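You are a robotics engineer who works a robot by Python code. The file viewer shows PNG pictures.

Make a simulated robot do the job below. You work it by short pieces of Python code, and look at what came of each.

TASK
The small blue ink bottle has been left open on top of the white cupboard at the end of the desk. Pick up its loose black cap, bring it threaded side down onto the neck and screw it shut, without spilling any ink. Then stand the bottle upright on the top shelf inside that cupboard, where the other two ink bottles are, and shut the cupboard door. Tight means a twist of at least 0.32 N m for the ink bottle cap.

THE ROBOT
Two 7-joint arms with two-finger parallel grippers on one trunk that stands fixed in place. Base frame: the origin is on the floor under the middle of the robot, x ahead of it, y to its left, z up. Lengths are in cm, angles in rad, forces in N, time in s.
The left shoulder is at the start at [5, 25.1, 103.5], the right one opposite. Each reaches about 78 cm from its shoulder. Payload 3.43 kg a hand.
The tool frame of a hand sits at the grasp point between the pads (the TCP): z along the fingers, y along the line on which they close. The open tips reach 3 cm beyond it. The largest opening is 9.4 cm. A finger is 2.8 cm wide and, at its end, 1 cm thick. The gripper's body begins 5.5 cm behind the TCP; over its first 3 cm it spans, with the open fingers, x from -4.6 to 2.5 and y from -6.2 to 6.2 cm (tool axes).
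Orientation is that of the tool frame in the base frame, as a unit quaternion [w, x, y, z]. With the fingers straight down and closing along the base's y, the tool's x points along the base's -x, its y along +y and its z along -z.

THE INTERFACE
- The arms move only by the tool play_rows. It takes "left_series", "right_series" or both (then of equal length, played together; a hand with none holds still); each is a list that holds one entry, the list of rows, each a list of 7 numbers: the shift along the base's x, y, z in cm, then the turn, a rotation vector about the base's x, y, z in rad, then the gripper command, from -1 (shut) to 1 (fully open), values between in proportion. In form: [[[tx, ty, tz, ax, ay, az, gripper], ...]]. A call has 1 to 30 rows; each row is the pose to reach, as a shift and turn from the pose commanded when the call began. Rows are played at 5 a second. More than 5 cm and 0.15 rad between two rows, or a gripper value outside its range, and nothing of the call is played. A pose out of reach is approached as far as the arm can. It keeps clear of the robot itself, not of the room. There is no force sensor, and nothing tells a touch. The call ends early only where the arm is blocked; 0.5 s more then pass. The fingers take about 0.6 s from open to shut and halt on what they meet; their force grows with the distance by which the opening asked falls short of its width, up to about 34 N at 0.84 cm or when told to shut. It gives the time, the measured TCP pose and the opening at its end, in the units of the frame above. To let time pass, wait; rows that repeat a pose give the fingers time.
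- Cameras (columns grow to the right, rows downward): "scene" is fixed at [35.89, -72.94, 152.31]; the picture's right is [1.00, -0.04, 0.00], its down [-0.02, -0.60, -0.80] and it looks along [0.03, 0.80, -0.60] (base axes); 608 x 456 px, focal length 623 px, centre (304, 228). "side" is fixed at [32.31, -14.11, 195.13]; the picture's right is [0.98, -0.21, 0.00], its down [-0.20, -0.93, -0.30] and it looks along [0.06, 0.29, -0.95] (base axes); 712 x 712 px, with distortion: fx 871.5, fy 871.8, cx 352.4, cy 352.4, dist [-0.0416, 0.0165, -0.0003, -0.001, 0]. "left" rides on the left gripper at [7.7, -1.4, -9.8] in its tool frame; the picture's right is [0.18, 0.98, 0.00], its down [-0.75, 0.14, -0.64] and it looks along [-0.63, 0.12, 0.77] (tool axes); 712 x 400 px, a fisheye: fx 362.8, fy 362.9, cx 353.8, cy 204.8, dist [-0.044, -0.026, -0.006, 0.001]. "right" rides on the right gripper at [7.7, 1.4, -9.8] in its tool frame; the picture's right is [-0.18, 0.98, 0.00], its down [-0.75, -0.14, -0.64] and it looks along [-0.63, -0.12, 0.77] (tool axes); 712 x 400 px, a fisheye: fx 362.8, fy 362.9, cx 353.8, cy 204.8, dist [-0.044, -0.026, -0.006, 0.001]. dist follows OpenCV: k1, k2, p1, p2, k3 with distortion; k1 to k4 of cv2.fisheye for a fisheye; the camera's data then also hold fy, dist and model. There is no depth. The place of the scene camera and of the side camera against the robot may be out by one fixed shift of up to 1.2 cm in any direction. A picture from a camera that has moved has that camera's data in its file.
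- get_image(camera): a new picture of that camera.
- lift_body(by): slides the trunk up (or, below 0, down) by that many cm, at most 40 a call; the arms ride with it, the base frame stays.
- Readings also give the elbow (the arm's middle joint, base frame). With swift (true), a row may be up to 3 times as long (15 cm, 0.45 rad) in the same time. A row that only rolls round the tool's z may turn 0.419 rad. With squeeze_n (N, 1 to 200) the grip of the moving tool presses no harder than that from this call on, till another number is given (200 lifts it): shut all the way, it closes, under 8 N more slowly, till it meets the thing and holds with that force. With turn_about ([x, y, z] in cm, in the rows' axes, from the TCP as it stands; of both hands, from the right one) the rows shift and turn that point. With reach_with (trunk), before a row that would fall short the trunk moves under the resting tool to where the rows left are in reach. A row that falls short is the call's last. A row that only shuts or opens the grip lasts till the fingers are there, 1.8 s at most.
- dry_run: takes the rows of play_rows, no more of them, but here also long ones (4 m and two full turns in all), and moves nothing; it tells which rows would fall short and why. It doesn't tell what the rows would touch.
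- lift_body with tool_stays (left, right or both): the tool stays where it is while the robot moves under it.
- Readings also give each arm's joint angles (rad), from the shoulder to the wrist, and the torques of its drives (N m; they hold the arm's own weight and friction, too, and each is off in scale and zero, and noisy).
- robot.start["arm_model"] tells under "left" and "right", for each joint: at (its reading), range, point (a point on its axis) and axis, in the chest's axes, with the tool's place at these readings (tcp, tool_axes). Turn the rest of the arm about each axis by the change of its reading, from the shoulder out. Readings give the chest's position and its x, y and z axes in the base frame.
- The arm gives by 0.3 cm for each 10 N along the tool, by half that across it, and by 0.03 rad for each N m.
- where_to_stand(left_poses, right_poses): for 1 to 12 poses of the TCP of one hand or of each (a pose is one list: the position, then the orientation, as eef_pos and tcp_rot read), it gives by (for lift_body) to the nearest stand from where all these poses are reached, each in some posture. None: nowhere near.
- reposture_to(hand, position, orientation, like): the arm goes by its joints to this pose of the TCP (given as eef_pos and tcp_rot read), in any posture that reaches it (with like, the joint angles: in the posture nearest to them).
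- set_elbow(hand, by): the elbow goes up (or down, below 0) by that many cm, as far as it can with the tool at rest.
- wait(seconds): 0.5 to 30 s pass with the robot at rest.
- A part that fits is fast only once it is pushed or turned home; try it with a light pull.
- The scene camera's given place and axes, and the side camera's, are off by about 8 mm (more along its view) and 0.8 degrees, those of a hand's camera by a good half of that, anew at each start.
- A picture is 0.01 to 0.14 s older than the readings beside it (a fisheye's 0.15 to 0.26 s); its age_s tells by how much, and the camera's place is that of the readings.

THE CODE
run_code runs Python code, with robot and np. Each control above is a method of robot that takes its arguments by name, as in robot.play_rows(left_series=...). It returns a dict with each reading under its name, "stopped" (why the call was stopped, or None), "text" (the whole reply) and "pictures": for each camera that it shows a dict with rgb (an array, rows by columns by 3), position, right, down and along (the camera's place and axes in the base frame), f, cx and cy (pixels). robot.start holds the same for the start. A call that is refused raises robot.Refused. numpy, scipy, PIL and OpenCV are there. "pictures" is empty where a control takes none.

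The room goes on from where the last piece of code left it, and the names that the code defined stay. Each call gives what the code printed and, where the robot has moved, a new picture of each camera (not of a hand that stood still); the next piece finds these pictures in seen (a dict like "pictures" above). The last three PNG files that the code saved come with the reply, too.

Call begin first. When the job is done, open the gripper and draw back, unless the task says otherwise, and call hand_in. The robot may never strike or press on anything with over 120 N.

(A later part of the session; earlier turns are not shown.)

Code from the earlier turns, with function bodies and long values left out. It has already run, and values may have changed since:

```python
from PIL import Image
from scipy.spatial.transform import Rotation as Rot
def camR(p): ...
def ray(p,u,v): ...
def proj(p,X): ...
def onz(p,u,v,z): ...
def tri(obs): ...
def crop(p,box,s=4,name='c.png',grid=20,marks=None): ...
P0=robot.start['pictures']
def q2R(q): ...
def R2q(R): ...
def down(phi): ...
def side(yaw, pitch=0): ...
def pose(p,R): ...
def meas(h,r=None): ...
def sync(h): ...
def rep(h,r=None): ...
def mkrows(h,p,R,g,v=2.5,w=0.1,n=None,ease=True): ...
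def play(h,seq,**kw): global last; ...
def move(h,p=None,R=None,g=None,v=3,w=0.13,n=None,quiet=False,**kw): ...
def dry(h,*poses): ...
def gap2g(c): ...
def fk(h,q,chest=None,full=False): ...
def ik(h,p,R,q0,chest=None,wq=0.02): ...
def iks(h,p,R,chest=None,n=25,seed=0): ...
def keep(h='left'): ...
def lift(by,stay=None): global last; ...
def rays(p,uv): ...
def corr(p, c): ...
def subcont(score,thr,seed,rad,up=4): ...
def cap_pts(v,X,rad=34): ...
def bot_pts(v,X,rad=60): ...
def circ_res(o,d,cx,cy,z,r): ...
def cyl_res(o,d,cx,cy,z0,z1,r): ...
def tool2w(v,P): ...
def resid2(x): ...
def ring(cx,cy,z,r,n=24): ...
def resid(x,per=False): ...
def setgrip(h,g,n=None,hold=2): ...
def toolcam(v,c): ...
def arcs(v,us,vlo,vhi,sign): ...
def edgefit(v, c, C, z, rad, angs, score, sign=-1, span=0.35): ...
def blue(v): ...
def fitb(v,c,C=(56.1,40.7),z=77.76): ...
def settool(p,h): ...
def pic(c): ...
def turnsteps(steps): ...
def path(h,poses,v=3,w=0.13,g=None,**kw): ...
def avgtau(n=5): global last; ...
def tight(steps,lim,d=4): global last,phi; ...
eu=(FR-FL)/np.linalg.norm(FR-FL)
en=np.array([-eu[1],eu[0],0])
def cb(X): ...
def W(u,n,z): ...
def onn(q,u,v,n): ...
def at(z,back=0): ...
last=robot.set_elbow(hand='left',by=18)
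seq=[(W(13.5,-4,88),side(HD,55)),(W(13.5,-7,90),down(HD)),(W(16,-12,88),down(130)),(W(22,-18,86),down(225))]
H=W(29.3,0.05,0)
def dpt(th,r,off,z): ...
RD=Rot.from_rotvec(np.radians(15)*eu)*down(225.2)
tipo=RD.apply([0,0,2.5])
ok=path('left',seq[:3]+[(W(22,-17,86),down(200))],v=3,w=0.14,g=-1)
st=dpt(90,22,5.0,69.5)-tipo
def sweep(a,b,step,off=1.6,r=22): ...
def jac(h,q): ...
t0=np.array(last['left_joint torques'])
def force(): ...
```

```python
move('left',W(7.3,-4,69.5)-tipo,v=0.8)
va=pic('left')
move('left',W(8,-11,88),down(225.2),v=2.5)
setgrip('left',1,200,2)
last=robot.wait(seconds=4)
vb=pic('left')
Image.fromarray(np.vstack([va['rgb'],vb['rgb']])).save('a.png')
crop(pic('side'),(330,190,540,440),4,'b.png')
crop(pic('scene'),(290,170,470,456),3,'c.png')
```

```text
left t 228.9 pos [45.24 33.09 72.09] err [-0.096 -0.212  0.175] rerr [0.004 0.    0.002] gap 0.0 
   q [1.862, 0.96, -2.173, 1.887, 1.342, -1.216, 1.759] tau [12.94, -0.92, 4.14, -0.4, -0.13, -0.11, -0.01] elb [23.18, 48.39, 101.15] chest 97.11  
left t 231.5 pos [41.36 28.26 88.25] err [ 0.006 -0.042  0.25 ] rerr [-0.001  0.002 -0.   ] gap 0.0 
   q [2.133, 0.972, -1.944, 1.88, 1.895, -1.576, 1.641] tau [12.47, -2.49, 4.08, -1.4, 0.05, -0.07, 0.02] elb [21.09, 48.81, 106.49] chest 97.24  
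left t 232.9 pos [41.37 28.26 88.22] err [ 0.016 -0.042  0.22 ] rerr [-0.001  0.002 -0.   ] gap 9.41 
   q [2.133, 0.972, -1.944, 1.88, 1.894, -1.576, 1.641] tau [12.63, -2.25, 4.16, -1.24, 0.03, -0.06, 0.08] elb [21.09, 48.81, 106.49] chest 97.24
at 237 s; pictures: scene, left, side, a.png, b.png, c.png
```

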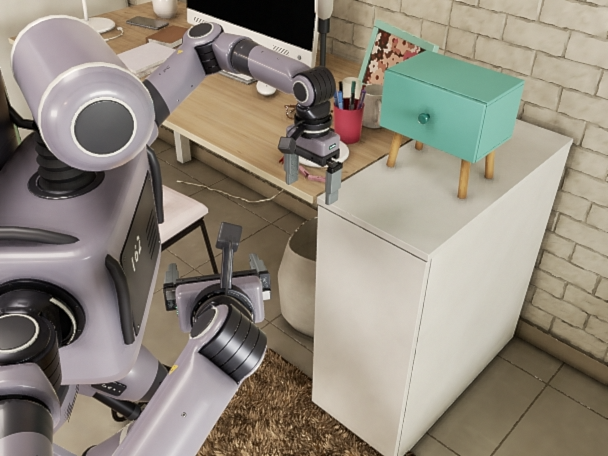

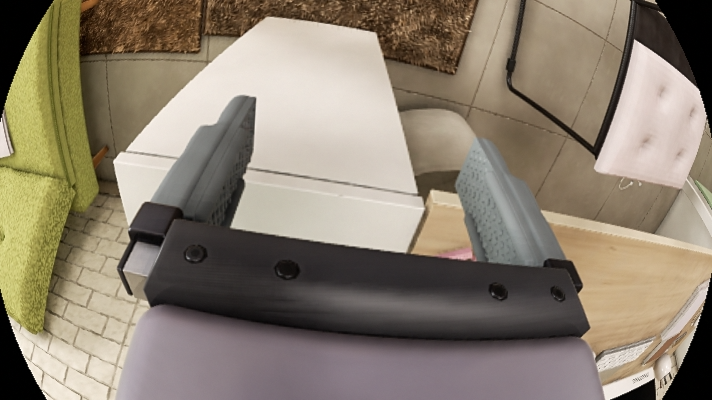

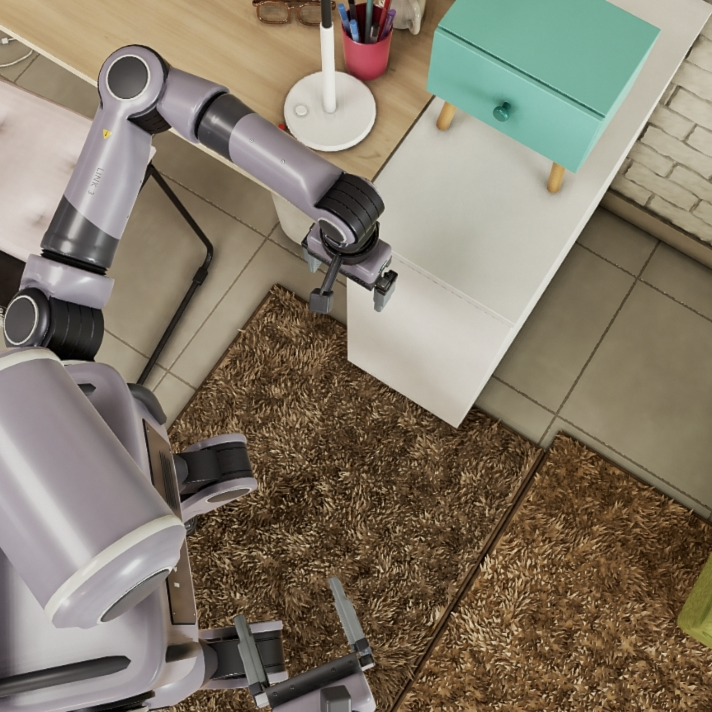

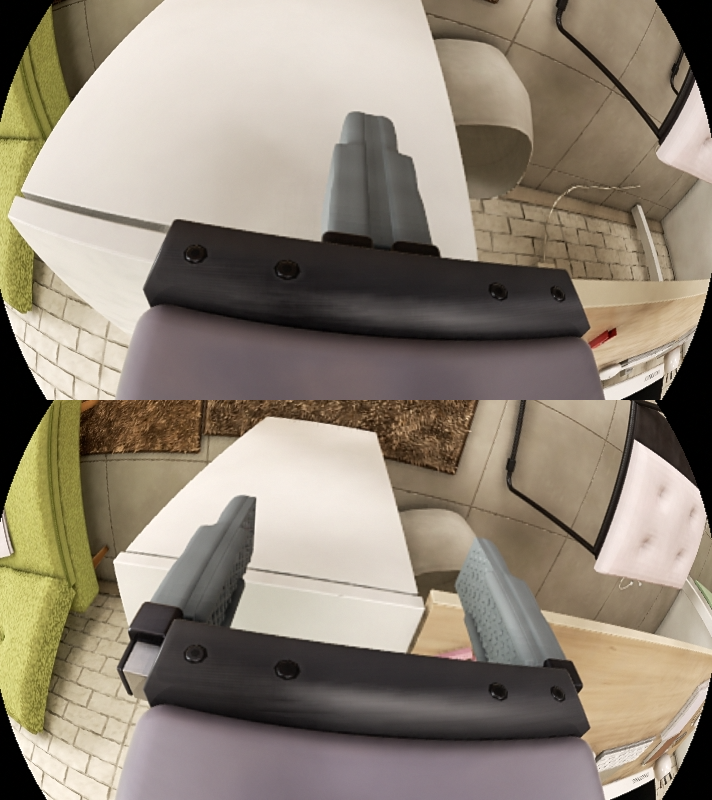

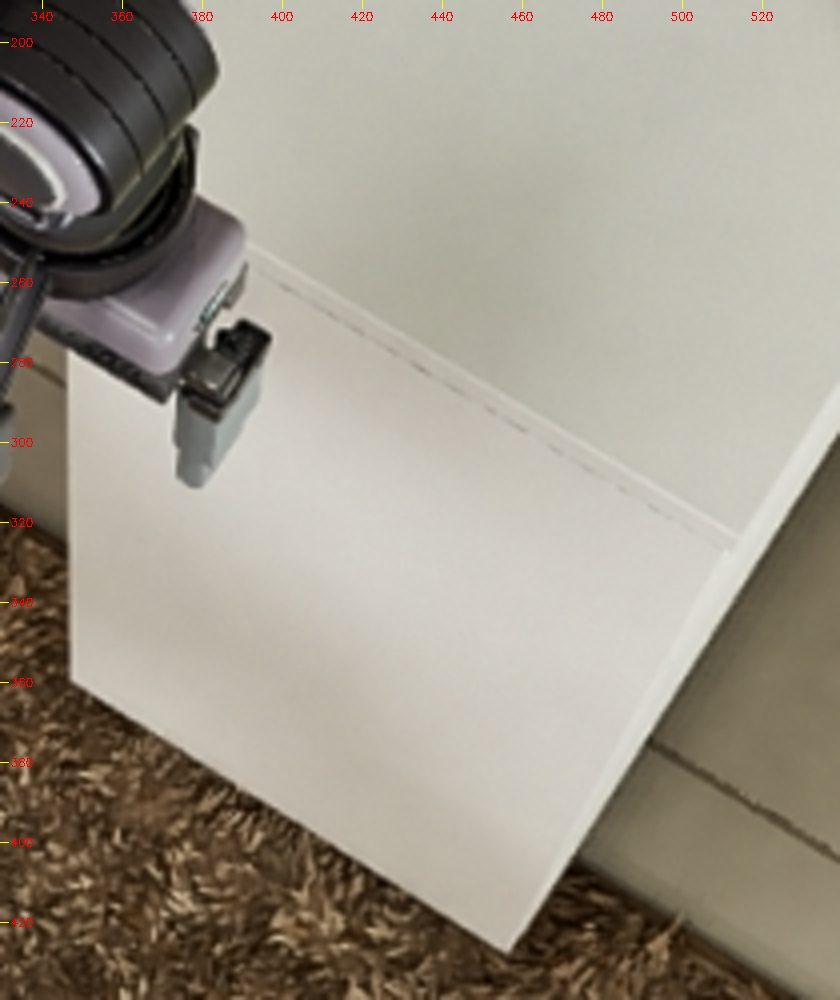

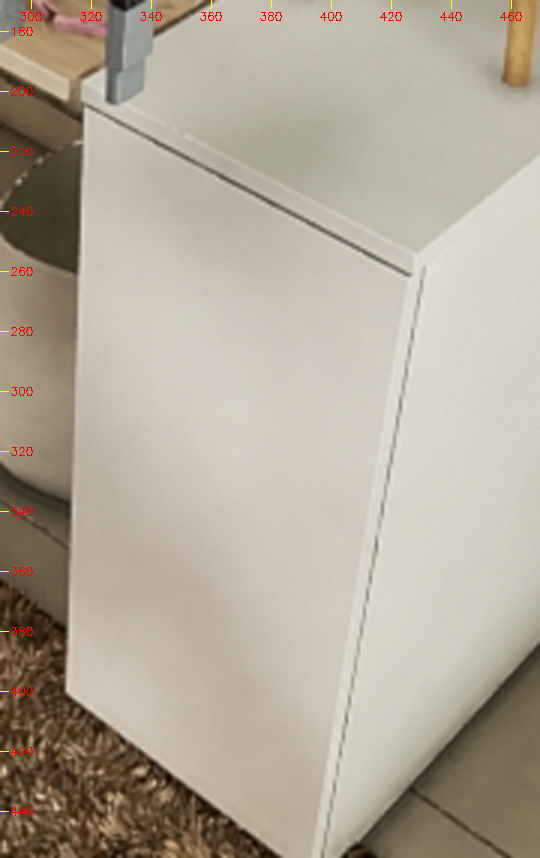

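```python
move('left',[33,20,96],down(190),v=3)
s=pic('side')
Image.fromarray(np.hstack([crop(P0['side'],(240,0,680,340),1.5,None,0),crop(s,(240,0,680,340),1.5,None,0)])).save('a.png')
```

```text
left t 239.0 pos [32.93 19.78 96.12] err [-0.07 -0.22  0.12] rerr [ 0.005 -0.006  0.004] gap 9.41 
   q [2.269, 0.841, -1.723, 2.063, 2.149, -1.686, 1.396] tau [10.03, -1.28, 3.47, -2.41, 0.11, -0.04, 0.14] elb [21.55, 46.17, 111.01] chest 97.4
at 239 s; pictures: scene, left, side, a.png
```

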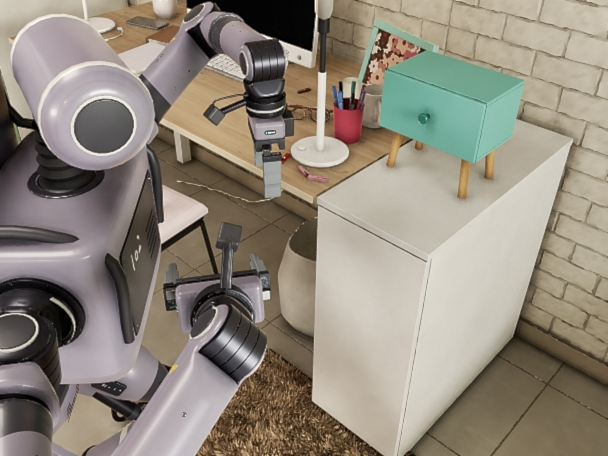

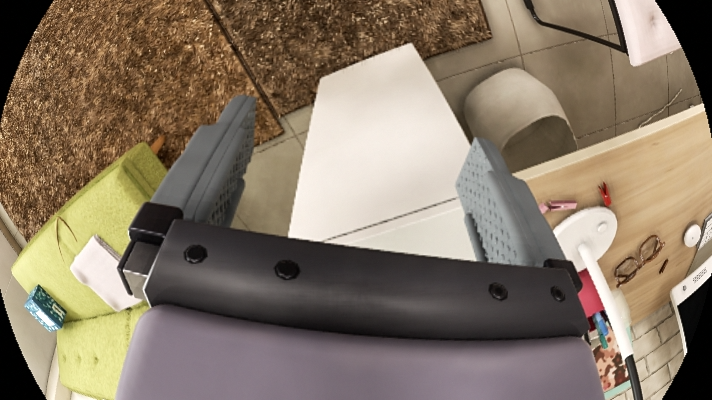

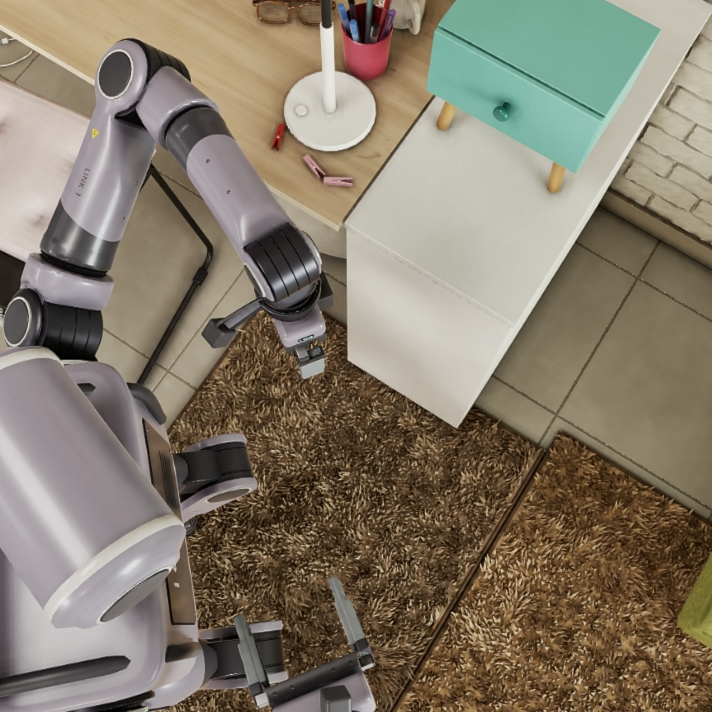

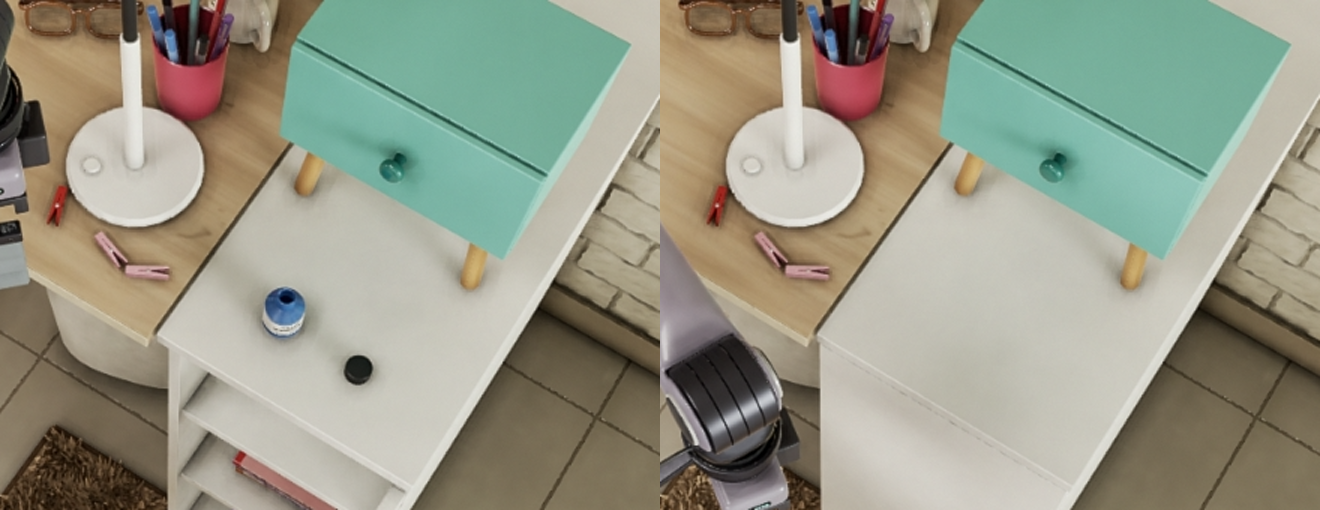

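Request:
hand_in()

```text
Handed in.
```

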